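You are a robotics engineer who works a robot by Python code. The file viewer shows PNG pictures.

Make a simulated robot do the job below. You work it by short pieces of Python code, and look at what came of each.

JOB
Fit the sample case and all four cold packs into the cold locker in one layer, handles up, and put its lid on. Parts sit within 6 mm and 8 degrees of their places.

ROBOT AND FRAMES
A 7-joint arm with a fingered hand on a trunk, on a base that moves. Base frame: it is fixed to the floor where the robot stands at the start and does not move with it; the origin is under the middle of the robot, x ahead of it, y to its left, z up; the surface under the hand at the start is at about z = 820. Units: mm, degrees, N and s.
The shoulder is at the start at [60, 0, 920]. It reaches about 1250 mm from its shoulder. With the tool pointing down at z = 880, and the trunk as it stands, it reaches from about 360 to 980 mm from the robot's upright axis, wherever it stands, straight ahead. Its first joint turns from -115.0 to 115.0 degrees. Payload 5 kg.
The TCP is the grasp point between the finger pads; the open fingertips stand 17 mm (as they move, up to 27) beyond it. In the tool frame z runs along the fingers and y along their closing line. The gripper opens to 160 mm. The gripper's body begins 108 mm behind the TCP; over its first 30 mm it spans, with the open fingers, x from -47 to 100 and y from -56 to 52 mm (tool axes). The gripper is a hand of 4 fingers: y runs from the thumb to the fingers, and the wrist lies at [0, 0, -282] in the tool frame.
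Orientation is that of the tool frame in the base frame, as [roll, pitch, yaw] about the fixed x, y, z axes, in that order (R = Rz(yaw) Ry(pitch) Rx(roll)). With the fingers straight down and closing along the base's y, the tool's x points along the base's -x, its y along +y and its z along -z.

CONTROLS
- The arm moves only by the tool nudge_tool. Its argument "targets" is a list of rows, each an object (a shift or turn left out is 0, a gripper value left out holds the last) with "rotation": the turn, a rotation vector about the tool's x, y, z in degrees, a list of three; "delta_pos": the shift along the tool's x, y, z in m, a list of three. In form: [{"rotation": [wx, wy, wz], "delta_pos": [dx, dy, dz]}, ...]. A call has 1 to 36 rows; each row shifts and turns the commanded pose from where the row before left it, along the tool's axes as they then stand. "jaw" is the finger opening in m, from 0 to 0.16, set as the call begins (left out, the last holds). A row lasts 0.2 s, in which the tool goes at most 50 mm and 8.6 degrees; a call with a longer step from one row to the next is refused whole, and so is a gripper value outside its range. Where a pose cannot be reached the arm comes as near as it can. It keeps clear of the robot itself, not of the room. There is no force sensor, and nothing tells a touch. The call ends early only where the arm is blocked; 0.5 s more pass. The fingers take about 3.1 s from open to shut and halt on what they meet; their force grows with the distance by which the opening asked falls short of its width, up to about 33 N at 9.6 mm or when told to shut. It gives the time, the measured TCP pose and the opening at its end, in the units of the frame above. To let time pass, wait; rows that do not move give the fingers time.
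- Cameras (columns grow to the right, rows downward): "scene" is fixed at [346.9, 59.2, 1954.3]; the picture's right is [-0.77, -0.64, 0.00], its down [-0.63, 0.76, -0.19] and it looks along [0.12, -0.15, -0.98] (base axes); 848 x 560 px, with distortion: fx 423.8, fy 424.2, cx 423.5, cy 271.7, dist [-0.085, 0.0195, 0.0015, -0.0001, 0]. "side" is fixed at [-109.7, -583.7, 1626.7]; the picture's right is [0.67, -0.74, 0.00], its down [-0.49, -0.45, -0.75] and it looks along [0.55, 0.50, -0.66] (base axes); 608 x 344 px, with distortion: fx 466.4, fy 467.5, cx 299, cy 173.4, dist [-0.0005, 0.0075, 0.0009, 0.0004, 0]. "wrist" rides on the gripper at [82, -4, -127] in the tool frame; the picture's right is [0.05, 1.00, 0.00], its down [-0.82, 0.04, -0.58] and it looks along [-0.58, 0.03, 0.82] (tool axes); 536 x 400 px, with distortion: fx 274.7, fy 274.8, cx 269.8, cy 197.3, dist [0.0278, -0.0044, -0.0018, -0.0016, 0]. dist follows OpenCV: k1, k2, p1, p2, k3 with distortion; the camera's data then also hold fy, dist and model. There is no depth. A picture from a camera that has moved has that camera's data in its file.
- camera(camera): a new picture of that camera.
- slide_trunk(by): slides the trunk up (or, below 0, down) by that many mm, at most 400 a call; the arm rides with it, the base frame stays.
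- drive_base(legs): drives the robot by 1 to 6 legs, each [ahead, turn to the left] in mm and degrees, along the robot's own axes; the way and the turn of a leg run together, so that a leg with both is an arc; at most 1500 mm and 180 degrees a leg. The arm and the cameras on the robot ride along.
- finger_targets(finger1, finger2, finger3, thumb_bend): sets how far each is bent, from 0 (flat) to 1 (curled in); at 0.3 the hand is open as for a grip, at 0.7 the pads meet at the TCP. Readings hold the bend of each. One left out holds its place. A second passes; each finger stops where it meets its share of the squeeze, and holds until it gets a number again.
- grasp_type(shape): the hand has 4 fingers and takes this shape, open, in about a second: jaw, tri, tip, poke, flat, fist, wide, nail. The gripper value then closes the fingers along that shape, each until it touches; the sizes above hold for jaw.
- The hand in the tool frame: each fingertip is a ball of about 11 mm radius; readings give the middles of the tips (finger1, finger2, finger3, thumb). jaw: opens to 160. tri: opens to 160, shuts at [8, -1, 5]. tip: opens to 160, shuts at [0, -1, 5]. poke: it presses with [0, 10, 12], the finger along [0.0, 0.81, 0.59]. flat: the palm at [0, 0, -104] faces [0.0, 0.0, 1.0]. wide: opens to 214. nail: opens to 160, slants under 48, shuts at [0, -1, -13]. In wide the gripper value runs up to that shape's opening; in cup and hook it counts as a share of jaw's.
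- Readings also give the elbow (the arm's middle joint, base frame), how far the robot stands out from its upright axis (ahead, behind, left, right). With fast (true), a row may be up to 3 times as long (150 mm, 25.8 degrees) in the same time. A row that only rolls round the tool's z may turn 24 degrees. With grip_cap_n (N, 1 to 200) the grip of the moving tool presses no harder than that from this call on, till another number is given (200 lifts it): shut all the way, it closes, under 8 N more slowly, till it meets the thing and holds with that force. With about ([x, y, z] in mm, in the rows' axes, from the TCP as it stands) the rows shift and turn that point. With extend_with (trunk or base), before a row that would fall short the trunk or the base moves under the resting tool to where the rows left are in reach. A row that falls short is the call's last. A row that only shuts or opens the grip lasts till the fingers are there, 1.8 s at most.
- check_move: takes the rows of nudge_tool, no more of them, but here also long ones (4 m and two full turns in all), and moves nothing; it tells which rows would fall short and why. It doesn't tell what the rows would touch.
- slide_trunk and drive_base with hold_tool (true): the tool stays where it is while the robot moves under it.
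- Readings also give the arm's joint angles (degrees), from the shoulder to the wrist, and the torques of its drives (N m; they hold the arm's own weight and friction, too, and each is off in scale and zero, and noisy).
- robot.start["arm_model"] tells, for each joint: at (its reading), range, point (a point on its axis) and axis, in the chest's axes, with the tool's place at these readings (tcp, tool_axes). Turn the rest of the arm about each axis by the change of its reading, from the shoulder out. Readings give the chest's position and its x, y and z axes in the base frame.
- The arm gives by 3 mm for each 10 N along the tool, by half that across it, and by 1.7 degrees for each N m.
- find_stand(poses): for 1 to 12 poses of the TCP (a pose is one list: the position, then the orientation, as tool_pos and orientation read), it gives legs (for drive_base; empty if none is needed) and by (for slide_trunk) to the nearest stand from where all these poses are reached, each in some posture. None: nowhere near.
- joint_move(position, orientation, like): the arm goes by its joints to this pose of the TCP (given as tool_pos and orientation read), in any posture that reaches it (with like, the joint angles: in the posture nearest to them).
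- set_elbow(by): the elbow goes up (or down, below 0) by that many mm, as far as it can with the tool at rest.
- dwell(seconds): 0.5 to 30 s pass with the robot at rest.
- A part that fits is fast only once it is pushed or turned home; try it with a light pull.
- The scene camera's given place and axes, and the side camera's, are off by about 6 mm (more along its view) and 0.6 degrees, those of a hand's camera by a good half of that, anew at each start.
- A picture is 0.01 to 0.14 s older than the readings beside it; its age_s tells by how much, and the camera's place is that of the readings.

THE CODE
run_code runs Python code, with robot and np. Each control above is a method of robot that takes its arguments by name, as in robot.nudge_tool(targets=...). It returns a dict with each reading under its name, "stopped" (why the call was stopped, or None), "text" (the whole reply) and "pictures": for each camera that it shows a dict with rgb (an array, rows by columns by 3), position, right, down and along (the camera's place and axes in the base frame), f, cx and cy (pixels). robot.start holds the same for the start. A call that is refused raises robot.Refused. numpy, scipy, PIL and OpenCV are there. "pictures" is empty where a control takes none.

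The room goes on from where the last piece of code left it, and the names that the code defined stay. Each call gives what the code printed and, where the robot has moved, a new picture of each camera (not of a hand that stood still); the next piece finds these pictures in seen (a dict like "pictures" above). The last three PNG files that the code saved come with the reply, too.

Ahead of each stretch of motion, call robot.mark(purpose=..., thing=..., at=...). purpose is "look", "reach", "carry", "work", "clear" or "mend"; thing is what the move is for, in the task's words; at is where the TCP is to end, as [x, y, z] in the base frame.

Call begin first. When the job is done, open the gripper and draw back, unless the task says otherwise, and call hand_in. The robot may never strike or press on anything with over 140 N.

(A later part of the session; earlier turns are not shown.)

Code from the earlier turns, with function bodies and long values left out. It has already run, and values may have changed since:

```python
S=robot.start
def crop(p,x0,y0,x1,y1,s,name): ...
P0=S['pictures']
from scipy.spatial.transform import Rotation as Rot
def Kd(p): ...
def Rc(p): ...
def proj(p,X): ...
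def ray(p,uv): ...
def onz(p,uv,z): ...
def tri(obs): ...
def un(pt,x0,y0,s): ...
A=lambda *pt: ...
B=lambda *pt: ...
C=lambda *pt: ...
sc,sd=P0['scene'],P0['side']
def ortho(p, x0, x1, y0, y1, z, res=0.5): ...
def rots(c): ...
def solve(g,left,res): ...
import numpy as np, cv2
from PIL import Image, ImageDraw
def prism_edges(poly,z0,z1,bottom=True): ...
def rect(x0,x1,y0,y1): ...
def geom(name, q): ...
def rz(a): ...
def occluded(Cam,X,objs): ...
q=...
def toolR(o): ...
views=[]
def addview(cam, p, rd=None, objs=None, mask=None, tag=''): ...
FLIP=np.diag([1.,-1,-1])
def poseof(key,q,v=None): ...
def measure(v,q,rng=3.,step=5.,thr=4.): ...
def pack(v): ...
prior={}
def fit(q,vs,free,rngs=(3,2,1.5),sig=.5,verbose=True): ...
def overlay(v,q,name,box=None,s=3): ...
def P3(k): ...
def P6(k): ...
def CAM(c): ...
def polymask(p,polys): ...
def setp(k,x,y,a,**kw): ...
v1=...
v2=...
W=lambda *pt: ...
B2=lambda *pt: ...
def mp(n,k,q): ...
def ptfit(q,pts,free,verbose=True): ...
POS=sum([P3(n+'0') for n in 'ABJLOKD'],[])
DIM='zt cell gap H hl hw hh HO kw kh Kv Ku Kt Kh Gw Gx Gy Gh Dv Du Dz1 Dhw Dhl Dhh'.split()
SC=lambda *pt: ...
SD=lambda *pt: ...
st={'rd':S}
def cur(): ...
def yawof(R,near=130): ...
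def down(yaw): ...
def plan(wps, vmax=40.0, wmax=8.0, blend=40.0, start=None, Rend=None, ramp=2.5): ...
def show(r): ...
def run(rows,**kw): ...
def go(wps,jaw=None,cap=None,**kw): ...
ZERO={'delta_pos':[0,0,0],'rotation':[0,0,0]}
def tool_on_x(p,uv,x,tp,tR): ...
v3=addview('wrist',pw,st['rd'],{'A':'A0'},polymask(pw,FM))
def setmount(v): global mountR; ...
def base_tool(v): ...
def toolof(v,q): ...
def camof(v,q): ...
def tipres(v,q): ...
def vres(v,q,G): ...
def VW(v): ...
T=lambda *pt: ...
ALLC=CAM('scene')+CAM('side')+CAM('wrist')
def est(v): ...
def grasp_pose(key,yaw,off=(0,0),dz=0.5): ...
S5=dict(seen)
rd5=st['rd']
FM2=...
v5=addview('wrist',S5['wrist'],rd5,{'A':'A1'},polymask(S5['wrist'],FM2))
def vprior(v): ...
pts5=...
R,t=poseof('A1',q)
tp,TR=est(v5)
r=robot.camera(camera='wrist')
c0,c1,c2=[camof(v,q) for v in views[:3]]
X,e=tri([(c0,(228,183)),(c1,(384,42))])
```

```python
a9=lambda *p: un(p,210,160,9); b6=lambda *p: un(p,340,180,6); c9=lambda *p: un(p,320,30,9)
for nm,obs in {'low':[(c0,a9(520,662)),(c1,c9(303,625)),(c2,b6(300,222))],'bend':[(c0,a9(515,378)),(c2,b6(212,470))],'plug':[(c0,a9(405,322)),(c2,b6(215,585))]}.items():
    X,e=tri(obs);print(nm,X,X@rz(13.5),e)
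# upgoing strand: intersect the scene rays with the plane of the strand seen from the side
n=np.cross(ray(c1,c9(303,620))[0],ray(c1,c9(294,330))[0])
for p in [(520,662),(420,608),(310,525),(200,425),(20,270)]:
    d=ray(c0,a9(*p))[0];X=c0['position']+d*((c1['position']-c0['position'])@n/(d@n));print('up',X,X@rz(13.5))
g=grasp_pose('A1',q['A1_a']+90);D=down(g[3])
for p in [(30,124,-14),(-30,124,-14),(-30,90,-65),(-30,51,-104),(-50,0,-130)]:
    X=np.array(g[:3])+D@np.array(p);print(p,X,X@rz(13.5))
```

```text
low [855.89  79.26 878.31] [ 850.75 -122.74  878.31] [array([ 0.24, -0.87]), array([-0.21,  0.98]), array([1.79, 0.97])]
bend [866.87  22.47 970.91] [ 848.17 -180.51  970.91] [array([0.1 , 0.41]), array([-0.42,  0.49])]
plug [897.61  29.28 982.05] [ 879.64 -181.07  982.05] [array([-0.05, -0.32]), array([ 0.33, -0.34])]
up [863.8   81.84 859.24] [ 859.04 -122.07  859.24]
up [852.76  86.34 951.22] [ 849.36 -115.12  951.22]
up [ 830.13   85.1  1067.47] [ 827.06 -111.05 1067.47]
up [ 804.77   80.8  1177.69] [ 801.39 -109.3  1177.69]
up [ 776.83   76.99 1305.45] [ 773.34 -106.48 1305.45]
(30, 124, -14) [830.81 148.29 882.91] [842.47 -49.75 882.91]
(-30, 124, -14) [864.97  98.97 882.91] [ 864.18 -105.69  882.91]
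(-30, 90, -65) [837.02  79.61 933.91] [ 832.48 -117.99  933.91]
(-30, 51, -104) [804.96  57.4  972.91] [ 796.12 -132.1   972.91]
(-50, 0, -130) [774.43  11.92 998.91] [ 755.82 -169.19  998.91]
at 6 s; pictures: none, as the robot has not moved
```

```python
src5=r'''
def apply_rows(p,R,rows):
    out=[]
    for w in rows:
        p=p+R@np.array(w['delta_pos'])*1000; R=R@Rot.from_rotvec(np.radians(w['rotation'])).as_matrix(); out.append((p,R))
    return out
def split(R,near=130):
    y=yawof(R,near)
    for _ in range(4):
        e=np.degrees(Rot.from_matrix(down(y).T@R).as_rotvec()); y-=e[2]
    return y,np.degrees(Rot.from_matrix(down(y).T@R).as_rotvec())[:2]
def mkR(w): return down(w[3])@Rot.from_rotvec(np.radians([w[4],w[5],0])).as_matrix()
def wp(p,R,near=130):
    y,e=split(R,near);return np.r_[p,y,e]
def plan(wps,vmax=40.,wmax=7.8,blend=40.,start=None,ramp=2.5):
    p0,R0=start or st['cmd']
    Wp=[wp(p0,R0)]+[np.r_[np.array(w,float),np.zeros(6-len(w))] for w in wps]
    pts=[Wp[0]]
    for i in range(1,len(Wp)-1):
        a,b,c=Wp[i-1:i+2]; la=np.linalg.norm((b-a)[:3]);lc=np.linalg.norm((c-b)[:3])
        bl=blend[i-1] if np.ndim(blend) else blend
        s=b+(a-b)*min(.5,bl/max(la,1e-6));e=b+(c-b)*min(.5,bl/max(lc,1e-6))
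        for t in np.linspace(0,1,12): pts.append((1-t)**2*s+2*t*(1-t)*b+t*t*e)
    pts.append(Wp[-1]);pts=np.array(pts);d=np.diff(pts,axis=0)
    cost=np.r_[0,np.cumsum(np.maximum(np.linalg.norm(d[:,:3],axis=1)/vmax,np.linalg.norm(d[:,3:],axis=1)/wmax)+1e-9)]
    n=1
    while True:
        sp=np.minimum(1,np.minimum(np.arange(n)+1,n-np.arange(n))/ramp)
        if sp.sum()>=cost[-1]: break
        n+=1
    s=np.cumsum(sp)/sp.sum()
    Q=np.stack([np.interp(s*cost[-1],cost,pts[:,k]) for k in range(6)],1)
    rows=[];p,R=p0,R0
    for w in Q:
        R2=mkR(w)
        rows.append({'delta_pos':[float(a) for a in R.T@(w[:3]-p)/1000],'rotation':[float(a) for a in np.degrees(Rot.from_matrix(R.T@R2).as_rotvec())]})
        p,R=w[:3],R2
    return rows
def run(rows,**kw):
    r=robot.nudge_tool(targets=rows,**kw); st['rd']=r; st['cmd']=apply_rows(*st['cmd'],rows)[-1]; show(r)
    p,R=cur();print(' cmd',wp(*st['cmd']),'err',p-st['cmd'][0],np.degrees(Rot.from_matrix(R@st['cmd'][1].T).as_rotvec()))
    return r
def mark(purpose,thing,p): robot.mark(purpose=purpose,thing=thing,at=[round(float(a),1) for a in p[:3]])
def grasp_pose(key,yaw,off=(0,0),dz=0.5,lean=0.,rx=0.,H=None):
    R,t=poseof(key,q); TR=mkR([0,0,0,yaw,rx,lean])
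    p=t+R@np.array([off[0],off[1],(H or q['H'])+12+dz])-TR@np.array([0,-1.,5])
    return np.r_[p,yaw,rx,lean]
'''
exec(src5)
p,R=np.array([620.,-150,1150]),down(180)
p,R=apply_rows(p,R,plan([(699.17,3.59,925,124.96)],start=(np.array([619.8,-150.5,1152.8]),toolR([-180,0,179.9]))))[-1]
rows2=[{'delta_pos':[-0.0037468,-0.00099761,0.051517],'rotation':[0.0796,-0.0552,0.2772]}]
st['cmd']=apply_rows(p,R,rows2)[-1];print(wp(*st['cmd']),wp(*est(v5)))
Rt=rz(13.5)
cable=np.array([(879.6,-181,982),(848,-180.5,971),(853,-126,880),(853,-121,878),(849,-115,951),(827,-111,1067),(801,-109,1178),(773,-106,1305)])@Rt.T
def dense(P,n=25): return np.concatenate([np.linspace(a,b,n) for a,b in zip(P[:-1],P[1:])])
cab=dense(cable)
F3=dense(np.array([(-30,48,-104),(-30,88,-69),(-30,111,-38),(-30,123.5,-14)],float))
def clr(p,R):
    d=lambda P:np.linalg.norm((p+P@R.T)[:,None]-cab[None],axis=2).min()
    return d(F3)-15,d(F3*[-1,1,1])-15,d(np.array([[0,0,-282.]]))-75
for lean in (0,-10,-15,-20):
    g=grasp_pose('A1',q['A1_a']+90+1,lean=lean);print(lean,g,np.array(clr(g[:3],mkR(g))))
g=grasp_pose('A1',q['A1_a']+91,lean=-18)
c=wp(*st['cmd'])
wps=[np.r_[c[0]-2,c[1]+2,896,c[3],0,-6],np.r_[g[0]-14,g[1]-4,896,g[3:]],np.r_[g[0],g[1],893,g[3:]]]
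rows=plan(wps,vmax=22,wmax=6,blend=14)
for p,R in apply_rows(*st['cmd'],rows): print(wp(p,R),np.array(clr(p,R)))
print(robot.check_move(targets=rows)['text'])
```

```text
[700.44   0.59 870.68 124.78   0.08  -0.06] [700.71   0.37 872.17 124.77  -0.4    0.02]
0 [745.95  53.04 868.91 125.71   0.     0.  ] [-6.32 52.83 -5.87]
-10 [745.44  53.74 868.83 125.71   0.   -10.  ] [ 2.12 61.3  18.11]
-15 [745.19  54.09 868.74 125.71   0.   -15.  ] [ 6.12 62.73 37.05]
-20 [744.95  54.43 868.61 125.71   0.   -20.  ] [ 9.35 63.77 57.91]
[699.77   1.25 879.11 124.78   0.05  -2.03] [31.3  58.99 56.98]
[701.23   6.21 893.67 124.86   0.01  -6.41] [28.04 58.44 53.54]
[712.64  23.37 896.   125.19   0.   -11.23] [13.33 56.12 47.2 ]
[724.64  40.84 895.99 125.53  -0.   -15.62] [ 2.06 59.7  50.11]
[737.07  51.96 894.7  125.71  -0.   -17.98] [ 5.45 62.43 50.74]
[745.05  54.29 893.   125.71  -0.   -18.  ] [ 6.18 61.21 44.65]
every row is in reach
fingertips at the last pose, as now bent (base frame): [[827.0, 152.0, 894.0], [772.0, 70.0, 885.0], [860.0, 106.0, 912.0], [719.0, 33.0, 887.0]]
at 6 s; pictures: scene, wrist, side
```

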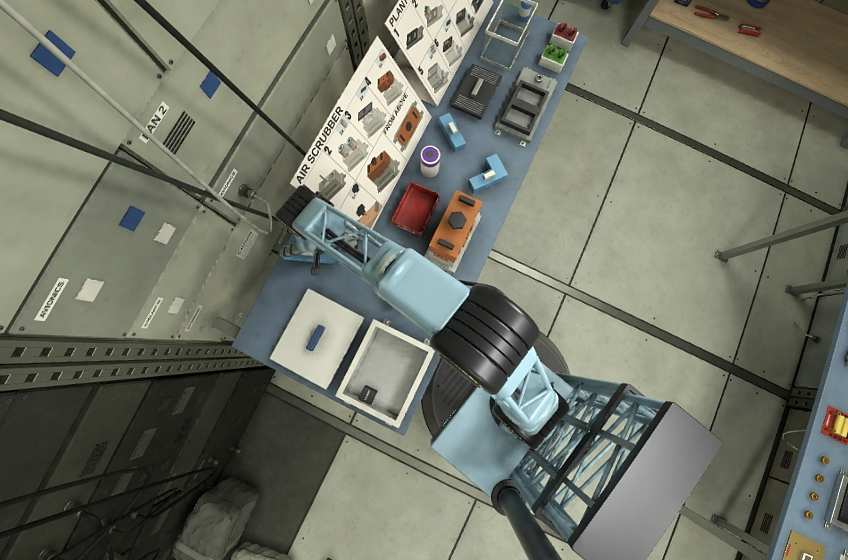

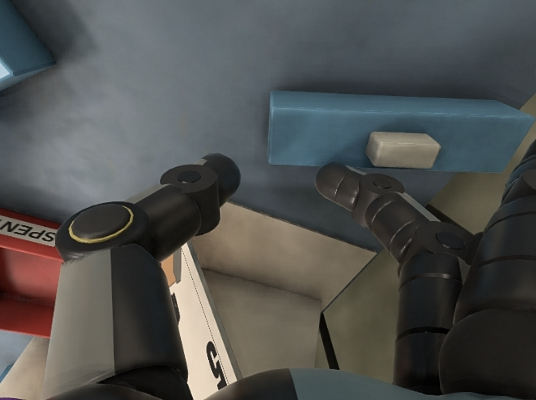

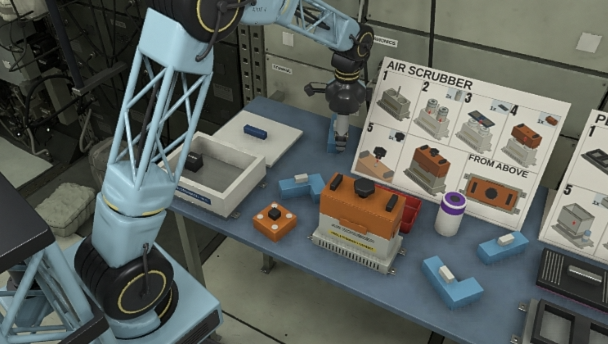

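```python
D=down(g[3])
wps=[np.r_[c[0]-3,c[1]+3,897,c[3],0,-6],np.r_[g[:2]+(D@np.array([7,-34,0]))[:2],897,g[3],0,-17],np.r_[g[0],g[1],893,g[3:]]]
rows=plan(wps,vmax=22,wmax=6,blend=12)
print([round(clr(p,R)[0],1) for p,R in apply_rows(*st['cmd'],rows)])
mark('mend','long cold pack',g)
r=run(rows)
```

```text
[np.float64(31.5), np.float64(30.8), np.float64(24.0), np.float64(13.3), np.float64(5.2), np.float64(4.6), np.float64(6.2)]
t 7.9 stopped None pos [746.0, 53.7, 892.2] ori [-179.9, 17.9, 126.3] open 42.8 
 tips [[30.4, 123.2, -12.5], [0.3, 32.6, 6.2], [-29.7, 121.0, -12.6], [0.0, -33.9, 3.7]] 
 j [-10.5, 22.8, 0.7, 99.2, -21.1, 52.3, -13.0] tq [0.92, -27.48, -2.21, -17.15, -1.05, -0.87, 0.52] chest [0.5, -0.0, 923.9]
 cmd [745.05  54.29 893.   125.71  -0.   -18.  ] err [ 0.95 -0.59 -0.8 ] [0.02 0.14 0.56]
at 8 s; pictures: scene, wrist, side
```

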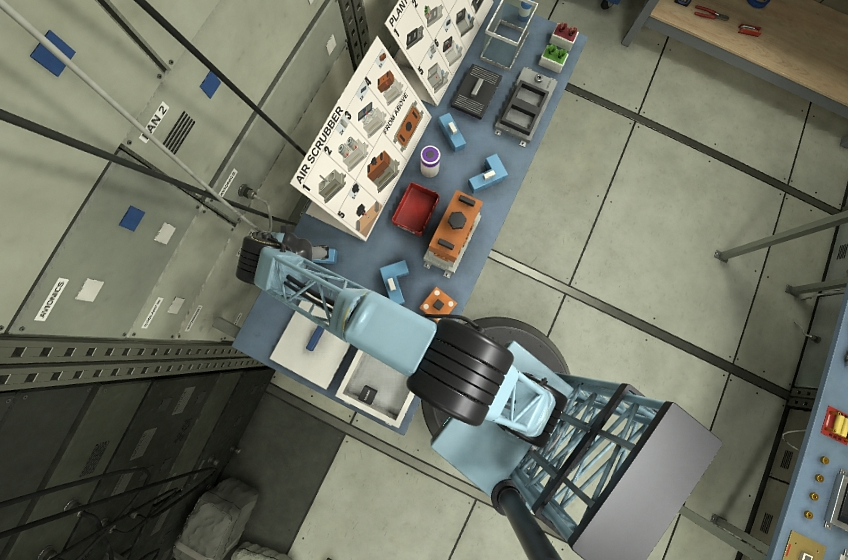

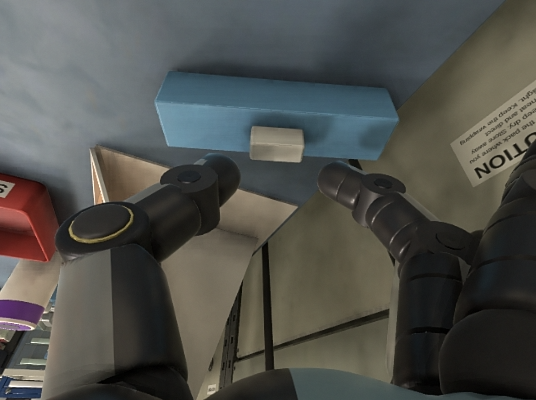

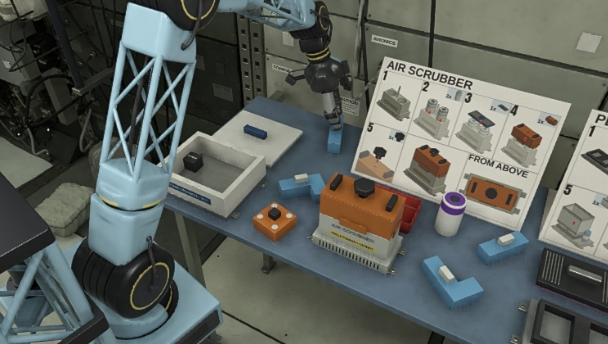

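```python
def wview(objs,mask=FM2,tag=''):
    v=addview('wrist',seen['wrist'],st['rd'],objs,polymask(seen['wrist'],mask),tag);setmount(v);vprior(v);v['tips']=st['rd']['fingertips'];v['cmd']=st['cmd'];v['all']=dict(seen);return v
v6=wview({'A':'A1'})
fit(q,[v6],VW(v6),rngs=(4,2))
WV=lambda: sum([VW(v) for v in views if v['cam']=='wrist'],[])
fit(q,views,POS+P3('A1')+ALLC+DIM+['rf','rt']+WV(),rngs=(2,1.5))
print(est(v6)[0],v6['tp'],v6['tp_cam'],[round(q[k],2) for k in VW(v6)])
R,t=poseof('A1',q);tp,TR=est(v6);print('tips in pack frame',(tp+np.array(v6['tips'])@TR.T-t)@R)
overlay(v6,q,'b.png',(140,60,420,210),5)
print(grasp_pose('A1',q['A1_a']+91,lean=-18))
```

```text
views [(6, 'wrist', 134, 0.3)]

views [(0, 'scene', 192, 0.06), (1, 'side', 242, 0.1), (2, 'wrist', 125, 0.09), (3, 'wrist', 88, 0.17), (4, 'scene', 154, 0.05), (5, 'wrist', 114, 0.21), (6, 'wrist', 134, 0.27)]
A0_x=700.09(0.8), A0_y=-1.96(0.7), A0_a=34.97(0.2), B0_x=669.89(1.3), B0_y=-474.68(1.3), B0_a=-24.95(0.3), J0_x=514.71(1.0), J0_y=-24.73(0.8), J0_a=148.50(0.5), L0_x=503.43(1.3), L0_y=-426.36(1.3), L0_a=64.75(0.4), O0_x=387.06(1.2), O0_y=-60.67(1.1), O0_a=1.04(1.0), K0_x=381.38(1.3), K0_y=153.88(1.2), K0_a=13.49(0.2), D0_x=577.75(1.3), D0_y=205.19(1.2), D0_a=12.35(0.2), A1_x=744.46(0.8), A1_y=52.11(0.9), A1_a=34.79(0.2), scene_t0=2.23(3.1), scene_t1=-0.05(2.9), scene_t2=4.06(3.2), scene_r0=-0.30(0.1), scene_r1=0.30(0.2), scene_r2=0.22(0.2), side_t0=-0.52(2.8), side_t1=0.82(2.4), side_t2=0.48(3.3), side_r0=-0.14(0.1), side_r1=0.12(0.1), side_r2=-0.59(0.1), wrist_t0=-3.42(0.6), wrist_t1=1.69(0.6), wrist_t2=2.82(1.5), wrist_r0=0.21(0.1), wrist_r1=-0.55(0.1), wrist_r2=0.05(0.1), zt=820.93(1.5), cell=35.92(0.1), gap=1.72(0.1), H=30.10(1.0), hl=30.95(0.2), hw=14.18(0.2), hh=16.79(0.1), HO=29.47(1.4), kw=21.15(0.9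), kh=17.70(1.2), Kv=144.67(0.5), Ku=180.61(0.6), Kt=14.00(0.2), Kh=70.34(1.3), Gw=35.88(2.7), Gx=17.71(1.6), Gy=74.11(2.0), Gh=44.82(2.6), Dv=173.62(1.1), Du=208.25(0.9), Dz1=16.08(1.5), Dhw=21.76(0.5), Dhl=67.78(1.4), Dhh=20.17(0.9), rf=10.92(0.4), rt=13.01(0.4)
[745.76  53.23 891.83] [746.   53.7 892.2] [744.66  53.02 892.27] [np.float64(0.43), np.float64(-0.13), np.float64(-0.41), np.float64(0.07), np.float64(0.01), np.float64(-0.06)]
tips in pack frame [[124.09  35.89  73.23]
 [ 34.32  -0.66  64.84]
 [123.29 -21.31  91.79]
 [-32.17  -1.77  67.44]]
[744.37  53.95 868.29 125.79   0.   -18.  ]
at 8 s; pictures: b.png
```

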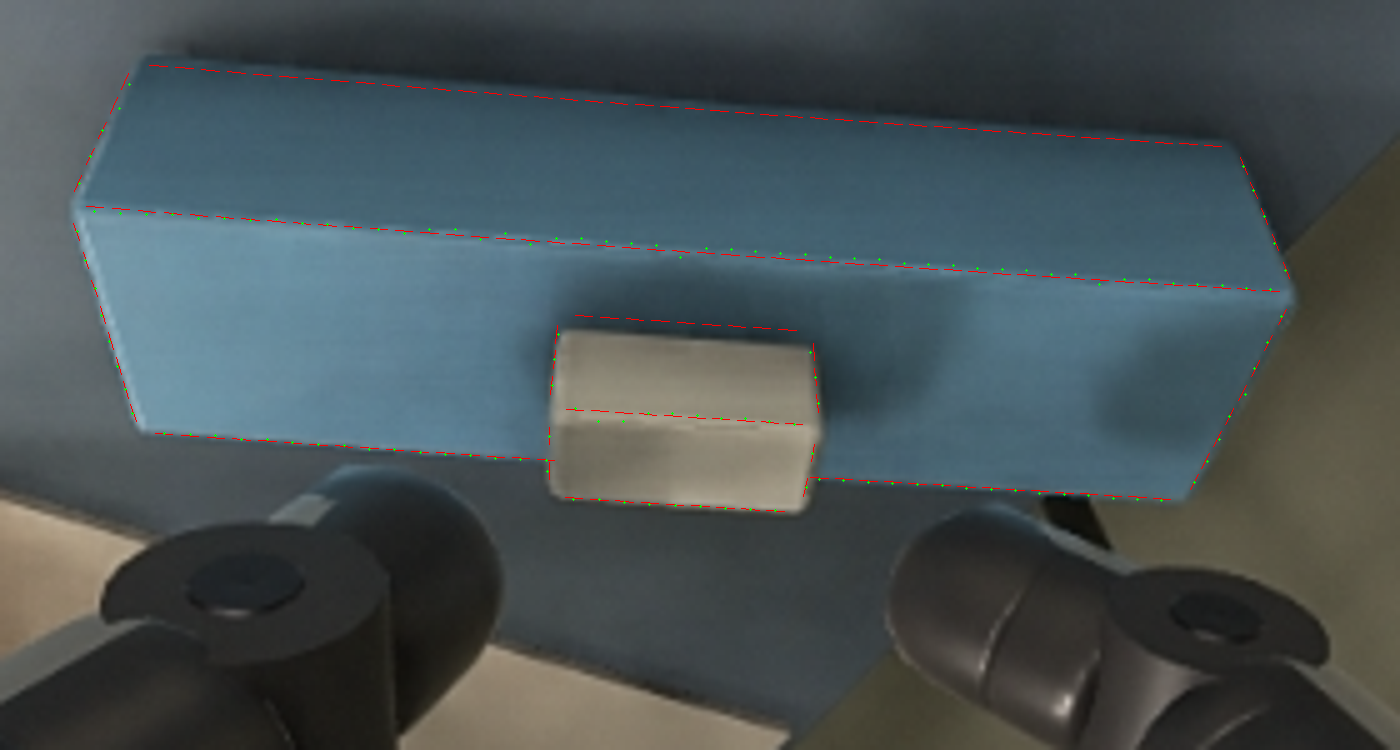

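```python
g=grasp_pose('A1',q['A1_a']+90.5,lean=-18,dz=-0.2);g[:2]-=np.array([0.35,-0.5])
mark('reach','long cold pack',g)
r=go([g],vmax=12)
r=run([ZERO],jaw=0.0,grip_cap_n=28)
```

```text
4 rows
t 9.2 stopped None pos [745.3, 53.4, 872.7] ori [-179.5, 18.3, 125.8] open 44.3 
 tips [[30.4, 123.2, -12.5], [0.3, 32.6, 6.2], [-29.5, 120.8, -10.8], [0.0, -33.9, 3.7]] 
 j [-11.2, 24.0, 0.1, 100.0, -22.0, 50.8, -11.1] tq [-2.26, -19.16, 1.16, -8.17, 1.27, -0.11, 0.26] chest [0.6, 0.3, 924.5]
 cmd [744.03  54.45 867.59 125.29   0.   -18.  ] err [ 1.27 -1.05  5.11] [-0.52  0.21  0.35]
t 9.9 stopped None pos [745.4, 54.3, 872.8] ori [-179.2, 18.3, 125.8] open 39.3 
 tips [[29.7, 121.9, -12.3], [0.5, 27.7, 6.2], [-30.2, 119.9, -10.6], [-0.3, -32.3, 4.2]] 
 j [-11.2, 24.0, 0.1, 100.0, -22.1, 51.1, -11.1] tq [-3.51, -18.94, 1.74, -8.63, 1.62, -0.71, 0.43] chest [0.5, 0.2, 924.4]
 cmd [744.03  54.45 867.59 125.29   0.   -18.  ] err [ 1.37 -0.15  5.21] [-0.69  0.44  0.26]
at 10 s; pictures: scene, wrist, side
```

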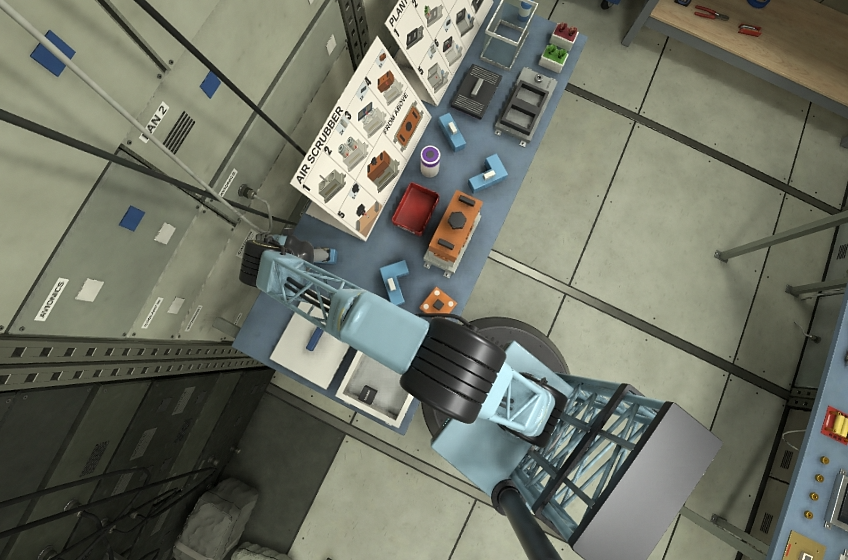

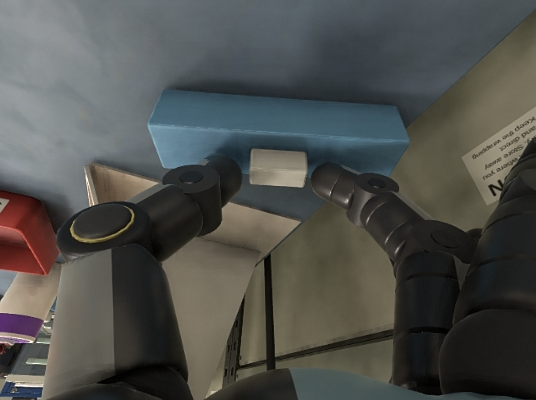

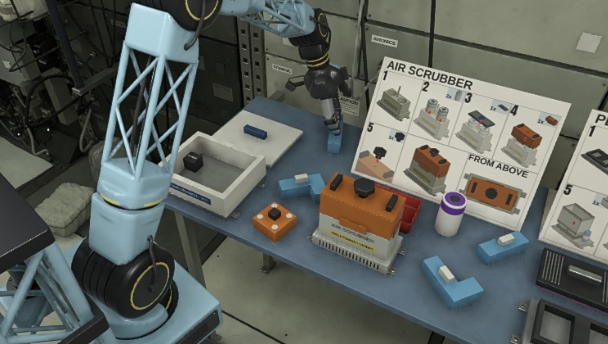

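```python
FM3=[[(0,400),(45,260),(53,235),(70,205),(125,198),(158,178),(165,163),(205,150),(235,153),(247,175),(237,200),(222,228),(165,265),(200,400)],[(306,180),(322,158),(350,160),(400,175),(478,225),(500,175),(536,130),(536,400),(388,400),(392,265),(345,215)],[(180,400),(260,362),(400,375),(400,400)]]
v7=wview({'A':'A1'},FM3)
fit(q,[v7],VW(v7),rngs=(4,2))
print(est(v7)[0],v7['tp'],v7['tp_cam'],[round(q[k],2) for k in VW(v7)])
R,t=poseof('A1',q);tp,TR=est(v7);print('tips in pack frame',(tp+np.array(v7['tips'])@TR.T-t)@R)
overlay(v7,q,'b.png',(140,70,420,230),5)
crop(seen['wrist'],190,130,370,220,8,'a.png')
crop(seen['side'],270,40,400,170,8,'c.png')
print(st['rd']['text'])
```

```text
views [(7, 'wrist', 108, 0.51)]

[744.74  53.15 872.69] [745.4  54.3 872.8] [744.2   54.6  872.58] [np.float64(-0.06), np.float64(-1.3), np.float64(-0.0), np.float64(0.05), np.float64(-0.02), np.float64(-0.03)]
tips in pack frame [[122.33  34.29  52.65]
 [ 28.46  -0.42  45.37]
 [121.26 -23.16  69.8 ]
 [-31.5   -1.31  48.26]]
time: 9.9
tool_pos: [745.4, 54.3, 872.8]
orientation: [-179.2, 18.3, 125.8]
opening: 39.3
shape: tip
bend: [0.03, 0.62, 0.04, 0.6]
fingertips: [[29.7, 121.9, -12.3], [0.5, 27.7, 6.2], [-30.2, 119.9, -10.6], [-0.3, -32.3, 4.2]]
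joint angles: [-11.2, 24.0, 0.1, 100.0, -22.1, 51.1, -11.1]
joint torques: [-3.51, -18.94, 1.74, -8.63, 1.62, -0.71, 0.43]
elbow: [296.6, 44.7, 1358.5]
joints allow a turn about the tool's z of: [100.0, -180.0]
trunk travel left (down, up): [-275.0, 715.0]
robot x, y, heading: [1.2, 0.4, -0.3]
stands out: [875.0, 310.0, 350.0, 350.0]
chest position: [0.5, 0.2, 924.4]
chest axes: [[1.0, -0.0001, 0.0007], [0.0001, 1.0, 0.0001], [-0.0007, -0.0001, 1.0]]
at 10 s; pictures: b.png, a.png, c.png
```

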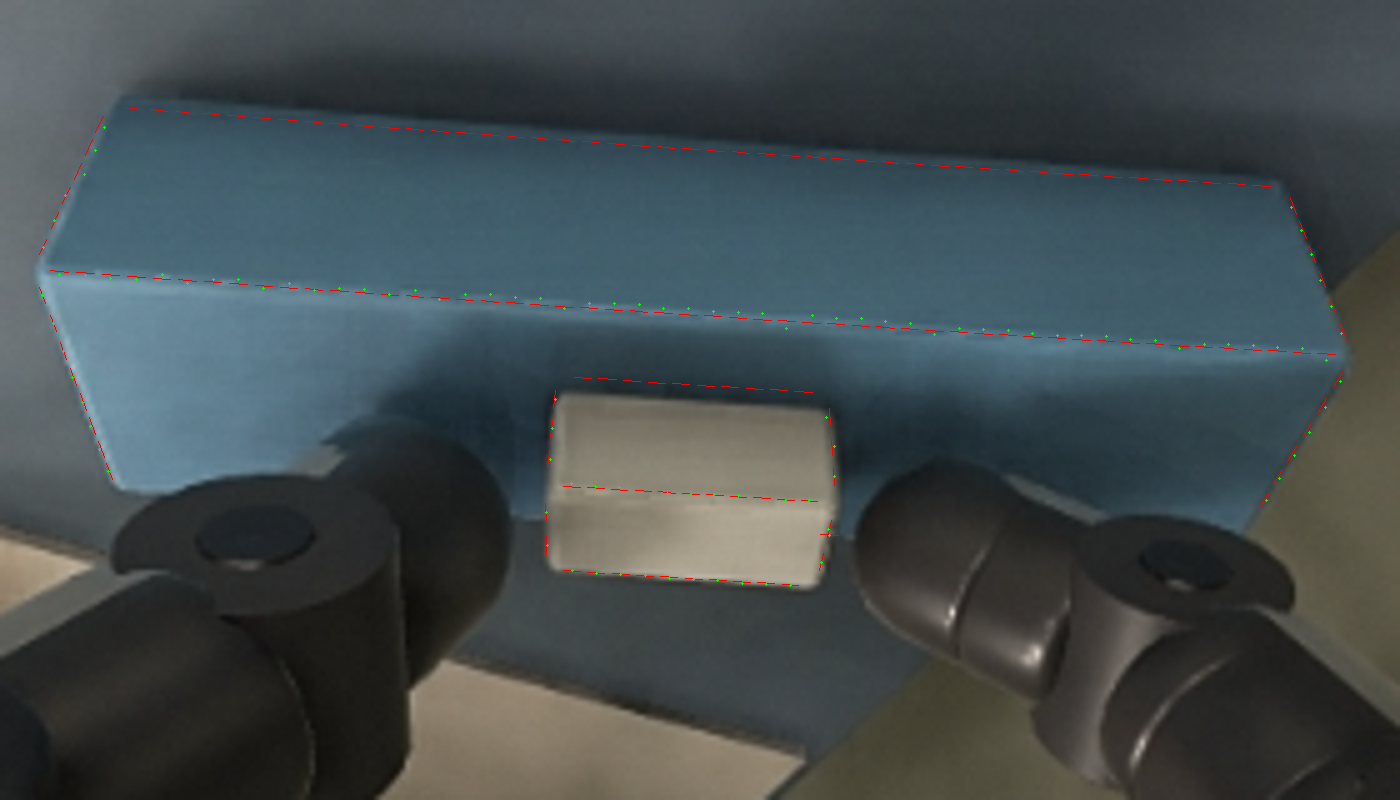

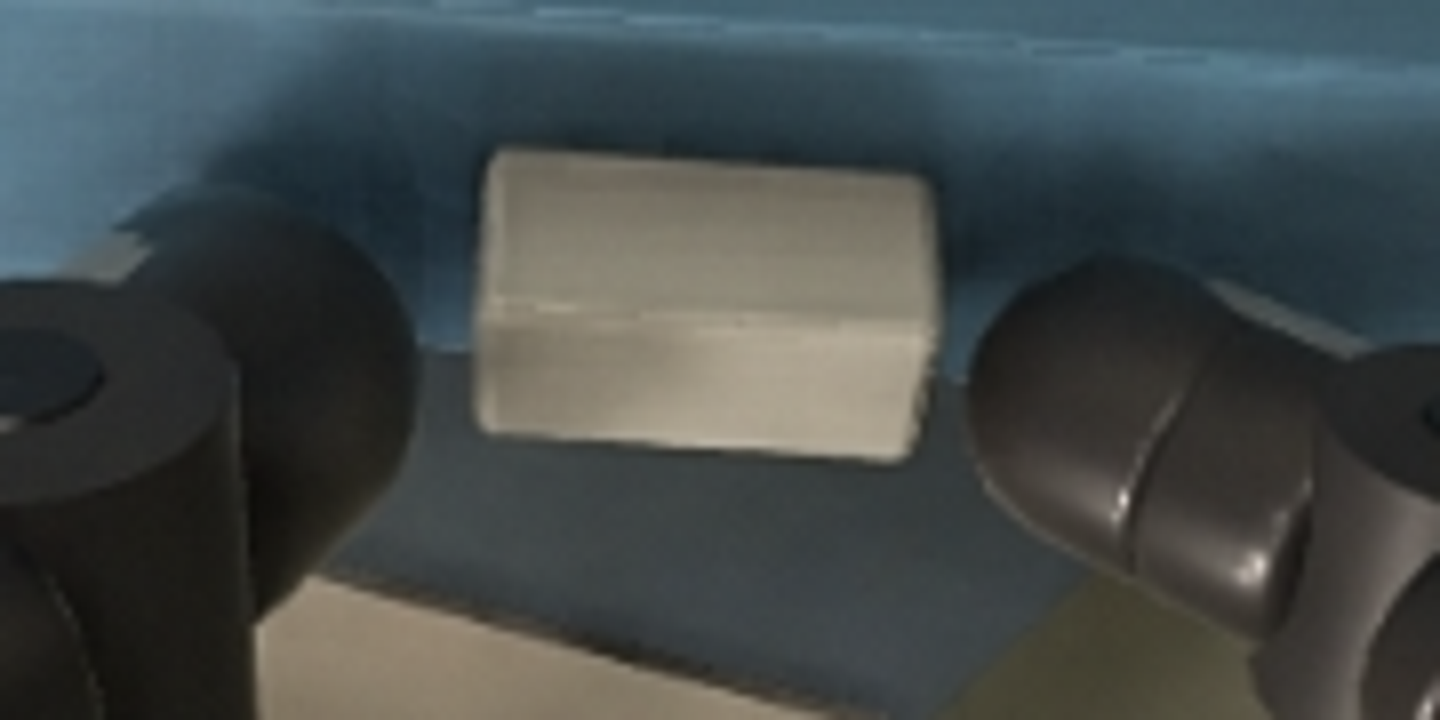

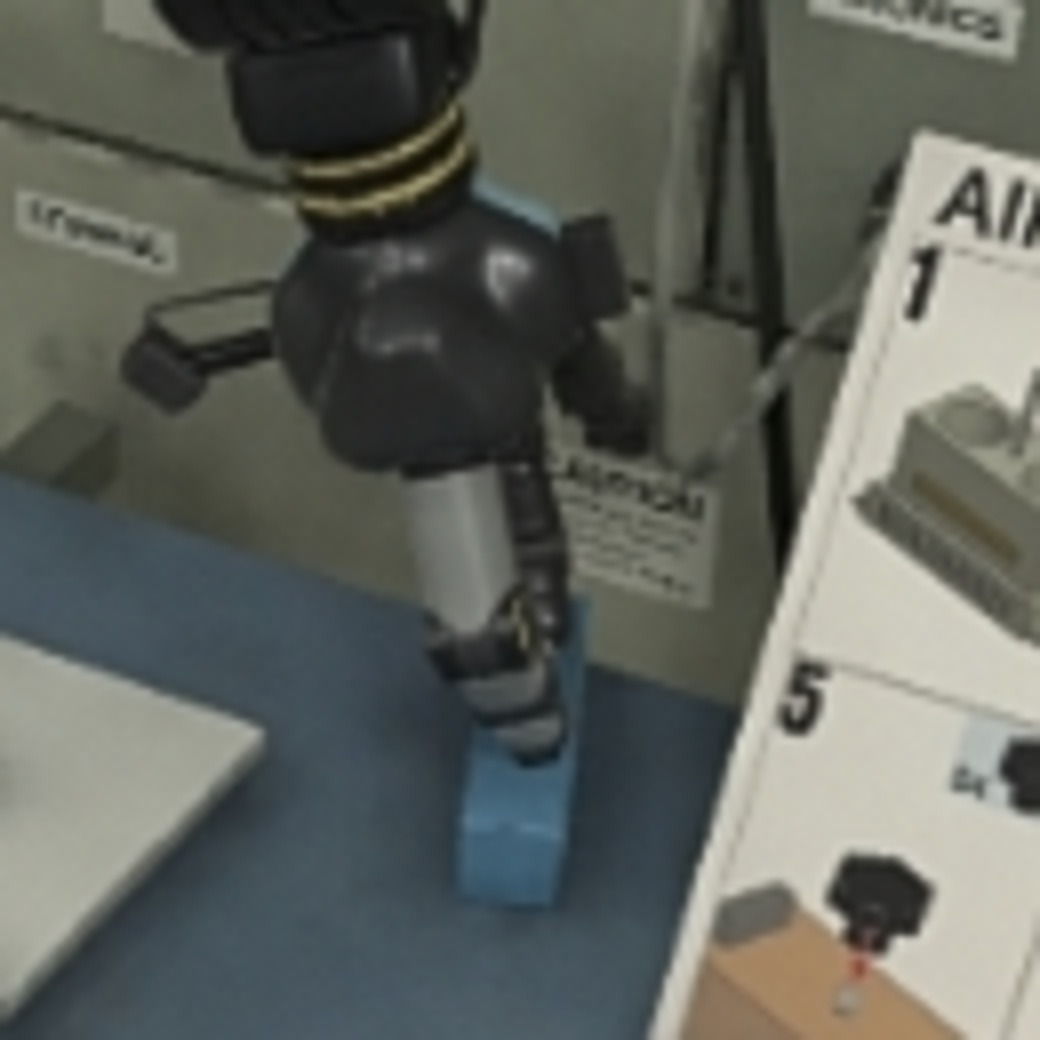

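```python
def circ(cam,c,r,angs):
    d=c-cam['position'];L=np.linalg.norm(d);d=d/L
    e1=cam['right']-d*(cam['right']@d);e1/=np.linalg.norm(e1);e2=np.cross(d,e1)
    a=np.radians(angs);rr=r*L/np.sqrt(L*L-r*r)
    return proj(cam,c+rr*(np.cos(a)[:,None]*e1+np.sin(a)[:,None]*e2))
def drawtips(v,cam,tp,TR,tips,box,s,name,objs=()):
    x0,y0,x1,y1=box
    im=Image.fromarray(v['rgb'][y0:y1,x0:x1]).resize(((x1-x0)*s,(y1-y0)*s),Image.BICUBIC).point(lambda a:int(255*(a/255)**.6));D=ImageDraw.Draw(im)
    f=lambda u:((u[0]-x0+.5)*s-.5,(u[1]-y0+.5)*s-.5)
    for i,t in enumerate(tips):
        for u in circ(cam,tp+TR@np.array(t),13 if i==3 else 11,np.arange(0,360,10)):
            a=f(u);D.ellipse([a[0]-1,a[1]-1,a[0]+1,a[1]+1],fill=(255,0,0))
    for n,k in objs:
        R,t=poseof(k,q)
        for a,b,_ in geom(n,q)[0]: D.line([f(u) for u in proj(cam,np.array([a,b])@R.T+t)],fill=(255,255,0))
    im.save(name)
drawtips(v2['p'],camof(v2,q),*est(v2),S['fingertips'],(40,90,536,260),3,'a.png')
drawtips(v7['p'],camof(v7,q),*est(v7),v7['tips'],(170,130,390,230),7,'b.png')
drawtips(seen['side'],camof(v1,q),*est(v7),v7['tips'],(310,85,370,160),14,'c.png',[('A','A1')])
```

```text
at 10 s; pictures: a.png, b.png, c.png
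```

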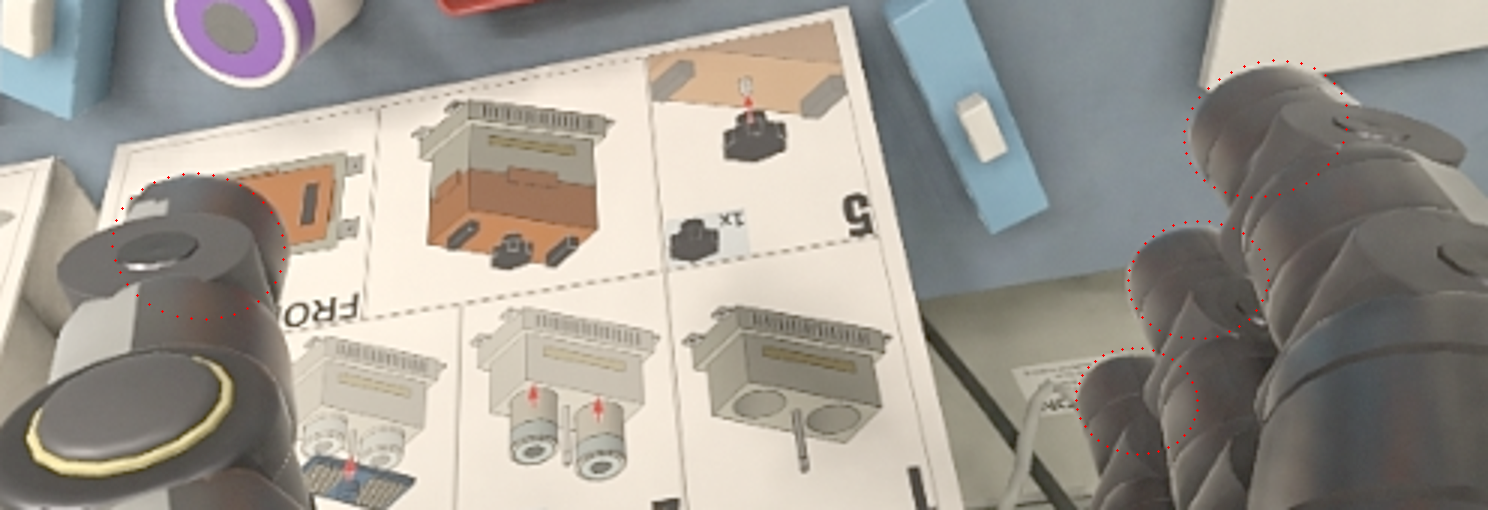

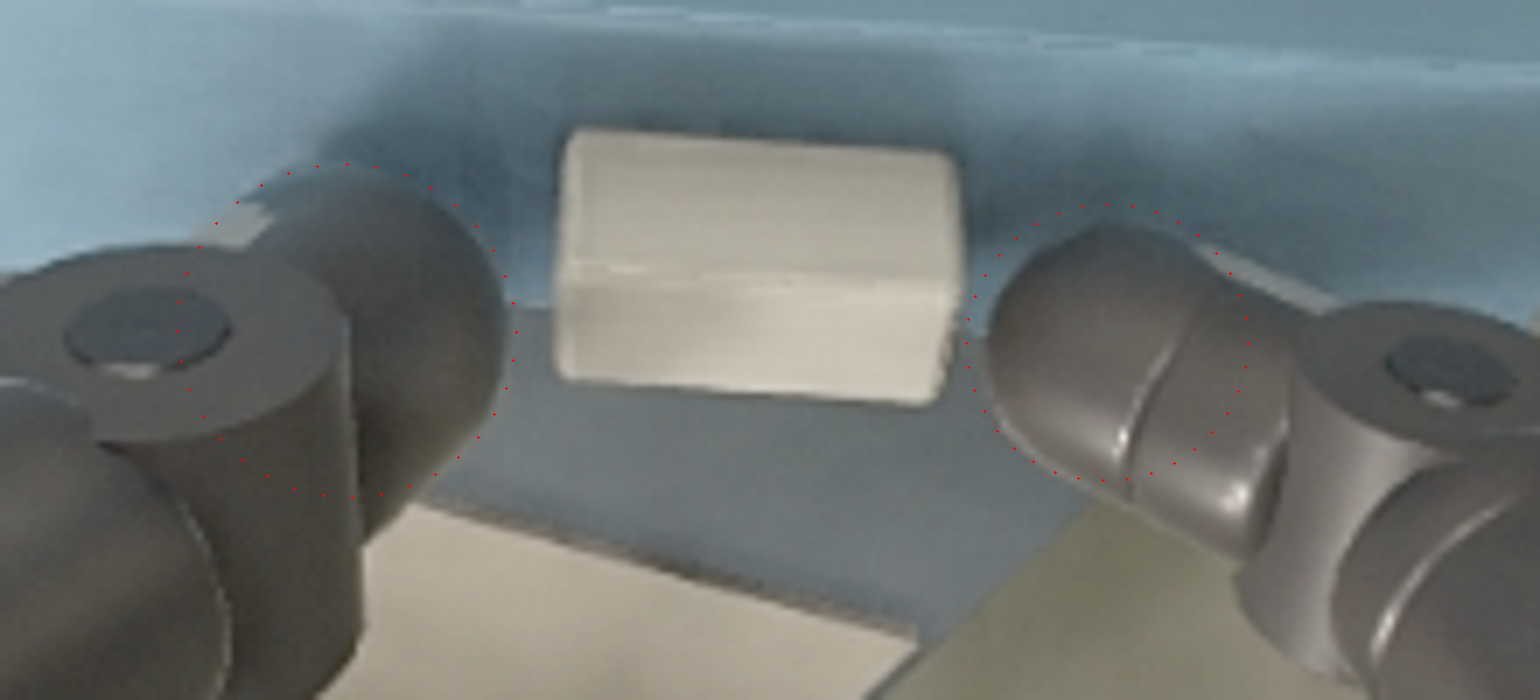

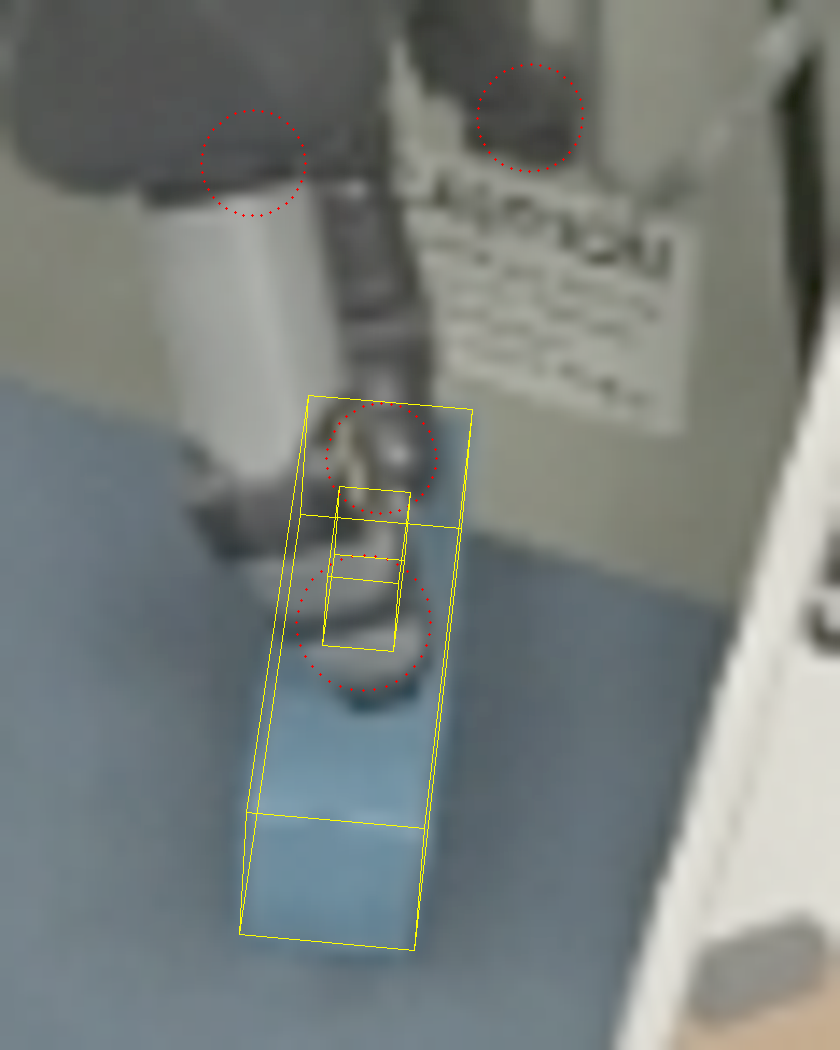

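```python
c=wp(*st['cmd']);c[2]=873.0;c[:2]+=down(c[3])[:2,0]*0.6
mark('mend','long cold pack',c)
r=run(plan([c],vmax=6)+[ZERO,ZERO],jaw=0.0)
```

```text
t 11.4 stopped None pos [744.2, 54.7, 872.6] ori [-179.4, 18.1, 125.8] open 29.6 
 tips [[30.4, 108.7, -2.3], [-0.3, 22.2, 5.4], [-29.9, 111.0, -3.3], [-0.1, -26.2, 3.0]] 
 j [-11.2, 24.0, 0.2, 100.1, -21.8, 50.9, -11.2] tq [-0.52, -26.42, -0.32, -12.77, -0.19, -0.28, 0.26] chest [1.1, 0.4, 924.3]
 cmd [743.69  54.94 873.   125.29  -0.   -18.  ] err [ 0.51 -0.24 -0.4 ] [-0.41  0.41  0.32]
at 11 s; pictures: scene, wrist, side
```

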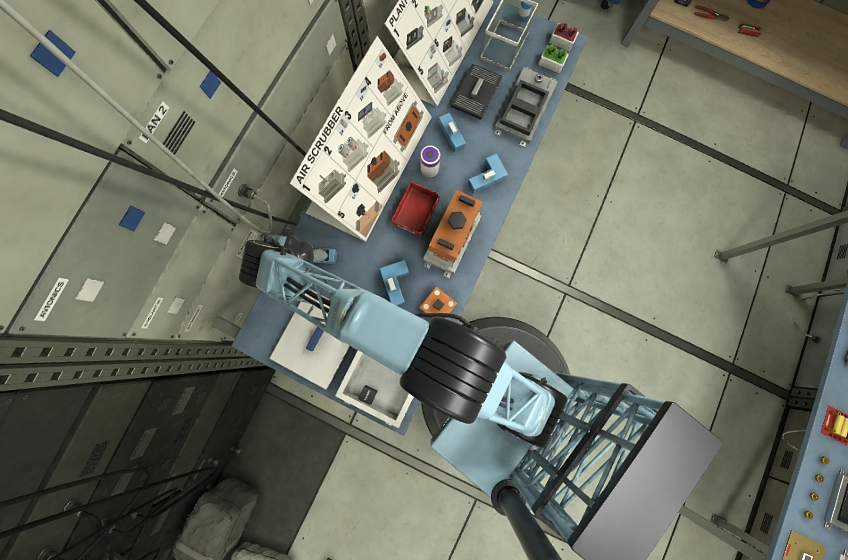

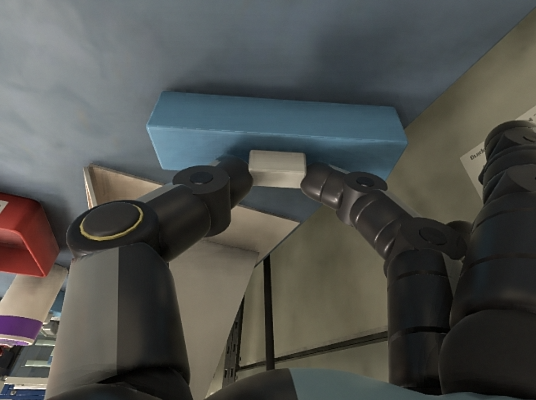

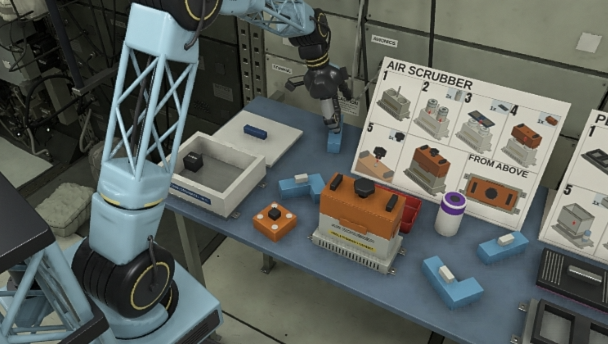

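```python
FM4=[[(0,400),(50,260),(62,235),(80,205),(135,198),(168,178),(175,163),(215,153),(240,153),(256,175),(250,200),(232,228),(175,265),(205,400)],[(298,180),(312,160),(340,160),(392,175),(470,220),(478,160),(490,120),(536,115),(536,400),(380,400),(383,265),(335,215)],[(180,400),(260,362),(400,375),(400,400)]]
v8=wview({'A':'A2'},FM4)
for k in 'xya': q['A2_'+k]=q['A1_'+k]
fit(q,[v8],P6('A2'),rngs=(4,2,1.5))
R,t=poseof('A2',q);tp,TR=est(v8);print('tips in pack frame',(tp+np.array(v8['tips'])@TR.T-t)@R)
drawtips(v8['p'],camof(v8,q),*est(v8),v8['tips'],(170,130,390,230),7,'b.png')
print(st['rd']['text'])
print(tool_on_x(camof(v8,q),[(367,181),(434,236)],13,tp,TR),tool_on_x(camof(v8,q),[(199,177),(109,218)],16,tp,TR))
```

```text
views [(8, 'wrist', 106, 0.22)]
A2_x=744.84(0.1), A2_y=52.13(0.2), A2_a=35.34(0.1), A2_z=1.04(0.2), A2_rx=-2.18(0.3), A2_ry=0.10(0.1)
tips in pack frame [[109.74  30.92  44.09]
 [ 23.41  -1.13  45.79]
 [112.46 -26.77  61.61]
 [-24.98  -0.51  48.42]]
time: 11.4
tool_pos: [744.2, 54.7, 872.6]
orientation: [-179.4, 18.1, 125.8]
opening: 29.6
shape: tip
bend: [0.15, 0.65, 0.13, 0.62]
fingertips: [[30.4, 108.7, -2.3], [-0.3, 22.2, 5.4], [-29.9, 111.0, -3.3], [-0.1, -26.2, 3.0]]
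joint angles: [-11.2, 24.0, 0.2, 100.1, -21.8, 50.9, -11.2]
joint torques: [-0.52, -26.42, -0.32, -12.77, -0.19, -0.28, 0.26]
elbow: [294.7, 47.9, 1357.3]
joints allow a turn about the tool's z of: [100.0, -180.0]
trunk travel left (down, up): [-275.0, 715.0]
robot x, y, heading: [1.2, 0.4, -0.3]
stands out: [870.0, 310.0, 350.0, 350.0]
chest position: [1.1, 0.4, 924.3]
chest axes: [[1.0, 0.0, 0.0001], [0.0, 1.0, -0.0001], [-0.0001, 0.0001, 1.0]]
[[ 13.    40.62 -15.65]
 [ 13.    54.39 -52.27]] [[ 16.   -35.89 -23.44]
 [ 16.   -59.93 -52.94]]
at 11 s; pictures: b.png
```

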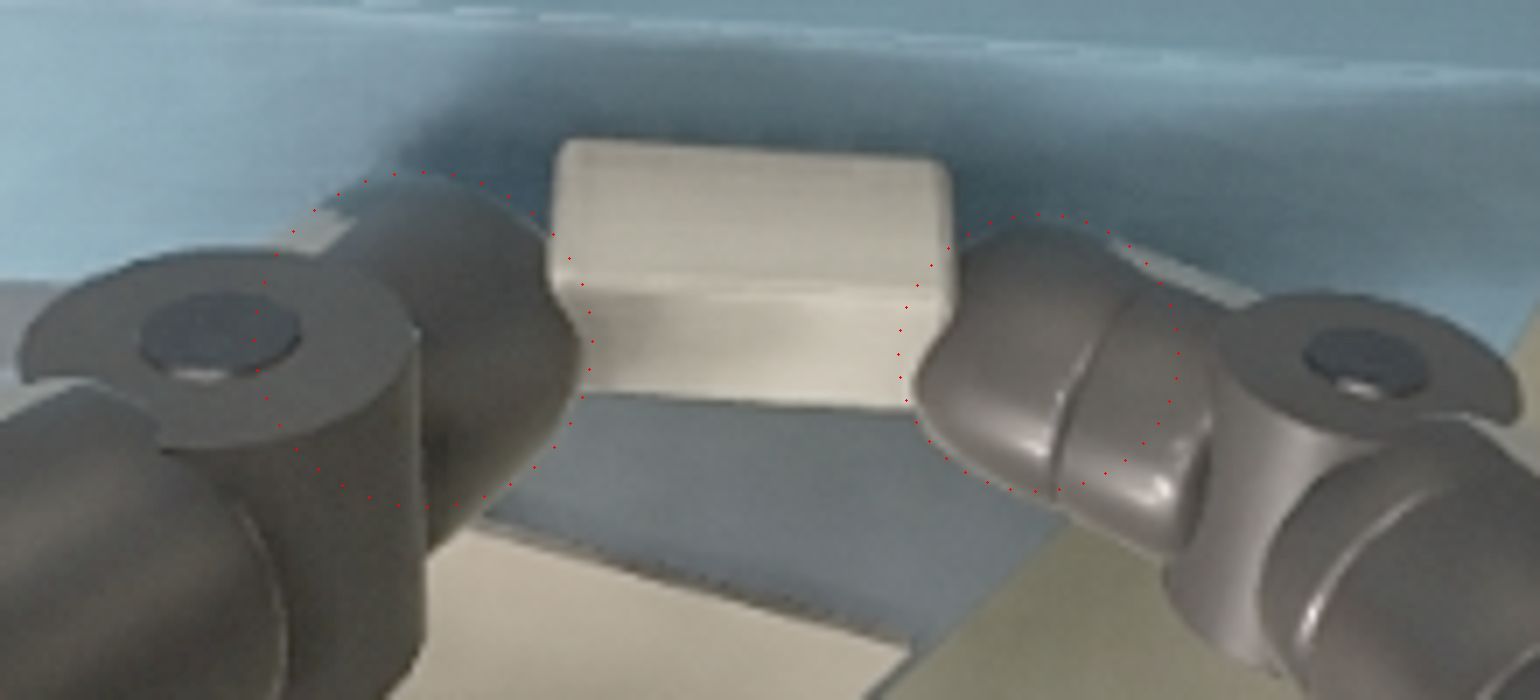

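```python
def inhand(v,key):
    TR,tp=toolof(v,q);R,t=poseof(key,q,v);return TR.T@R,TR.T@(t-tp)
def sethand(key,rel):
    R=FLIP@rel[0];t=FLIP@rel[1];a=np.degrees(np.arctan2(R[1,0],R[0,0]))
    for _ in range(5):
        e=np.degrees(Rot.from_matrix(rz(a).T@R).as_rotvec());a+=e[2]
    e=np.degrees(Rot.from_matrix(rz(a).T@R).as_rotvec())
    setp(key,t[0],t[1],a,z=t[2],rx=e[0],ry=e[1])
def place(rel,v_,u_,ang,h,near=130):
    # piece origin at (v,u) of the locker, turned by ang, its bottom h above the locker floor
    RK,tK=poseof('K0',q);R=RK@rz(ang);t=tK+RK@np.array([v_,u_,q['Kf']+h])
    TR=R@rel[0].T;return wp(t-TR@rel[1],TR,near)
def inK(R,t):
    RK,tK=poseof('K0',q);Rr=RK.T@R;a=np.degrees(np.arctan2(Rr[1,0],Rr[0,0]))
    return np.r_[RK.T@(t-tK)-[0,0,q['Kf']],a,np.degrees(Rot.from_matrix(rz(a).T@Rr).as_rotvec())[:2]]
relA=inhand(v8,'A2');sethand('hA',relA)
h=place(relA,50,14,90,78);print(h)
c=wp(*st['cmd'])
wps=[np.r_[c[0]-3,c[1]+1,908,c[3:]],np.r_[670,92,968,140,h[4:]],np.r_[h[0]+25,h[1]-8,968,h[3]-5,h[4:]],h]
rows=plan(wps,blend=[15,50,12],vmax=36)
print([round(float(clr(p,R)[0]),1) for p,R in apply_rows(*st['cmd'],rows)])
ck=robot.check_move(targets=rows)['text'];print(ck)
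if ck.startswith('every'):
    mark('carry','long cold pack',h);r=run(rows)
```

```text
[425.92 180.24 956.   193.83   0.45 -15.95]
[7.4, 13.1, 42.7, 77.5, 118.9, 164.8, 211.2, 251.8, 291.3, 330.7, 369.9, 400.9, 415.9]
would fall short: row 11, 12, 13 (row 11: the arm would meet the robot's body; short by 6.0 mm and 1.0 degrees; the last pose is in reach with the trunk moved by -50.0 mm; with extend_with the robot looks for a place from which the rows are in reach)
fingertips at the last pose, as now bent (base frame): [[372.0, 278.0, 946.0], [423.0, 201.0, 949.0], [427.0, 294.0, 965.0], [434.0, 154.0, 951.0]]
at 11 s; pictures: scene, wrist, side
```

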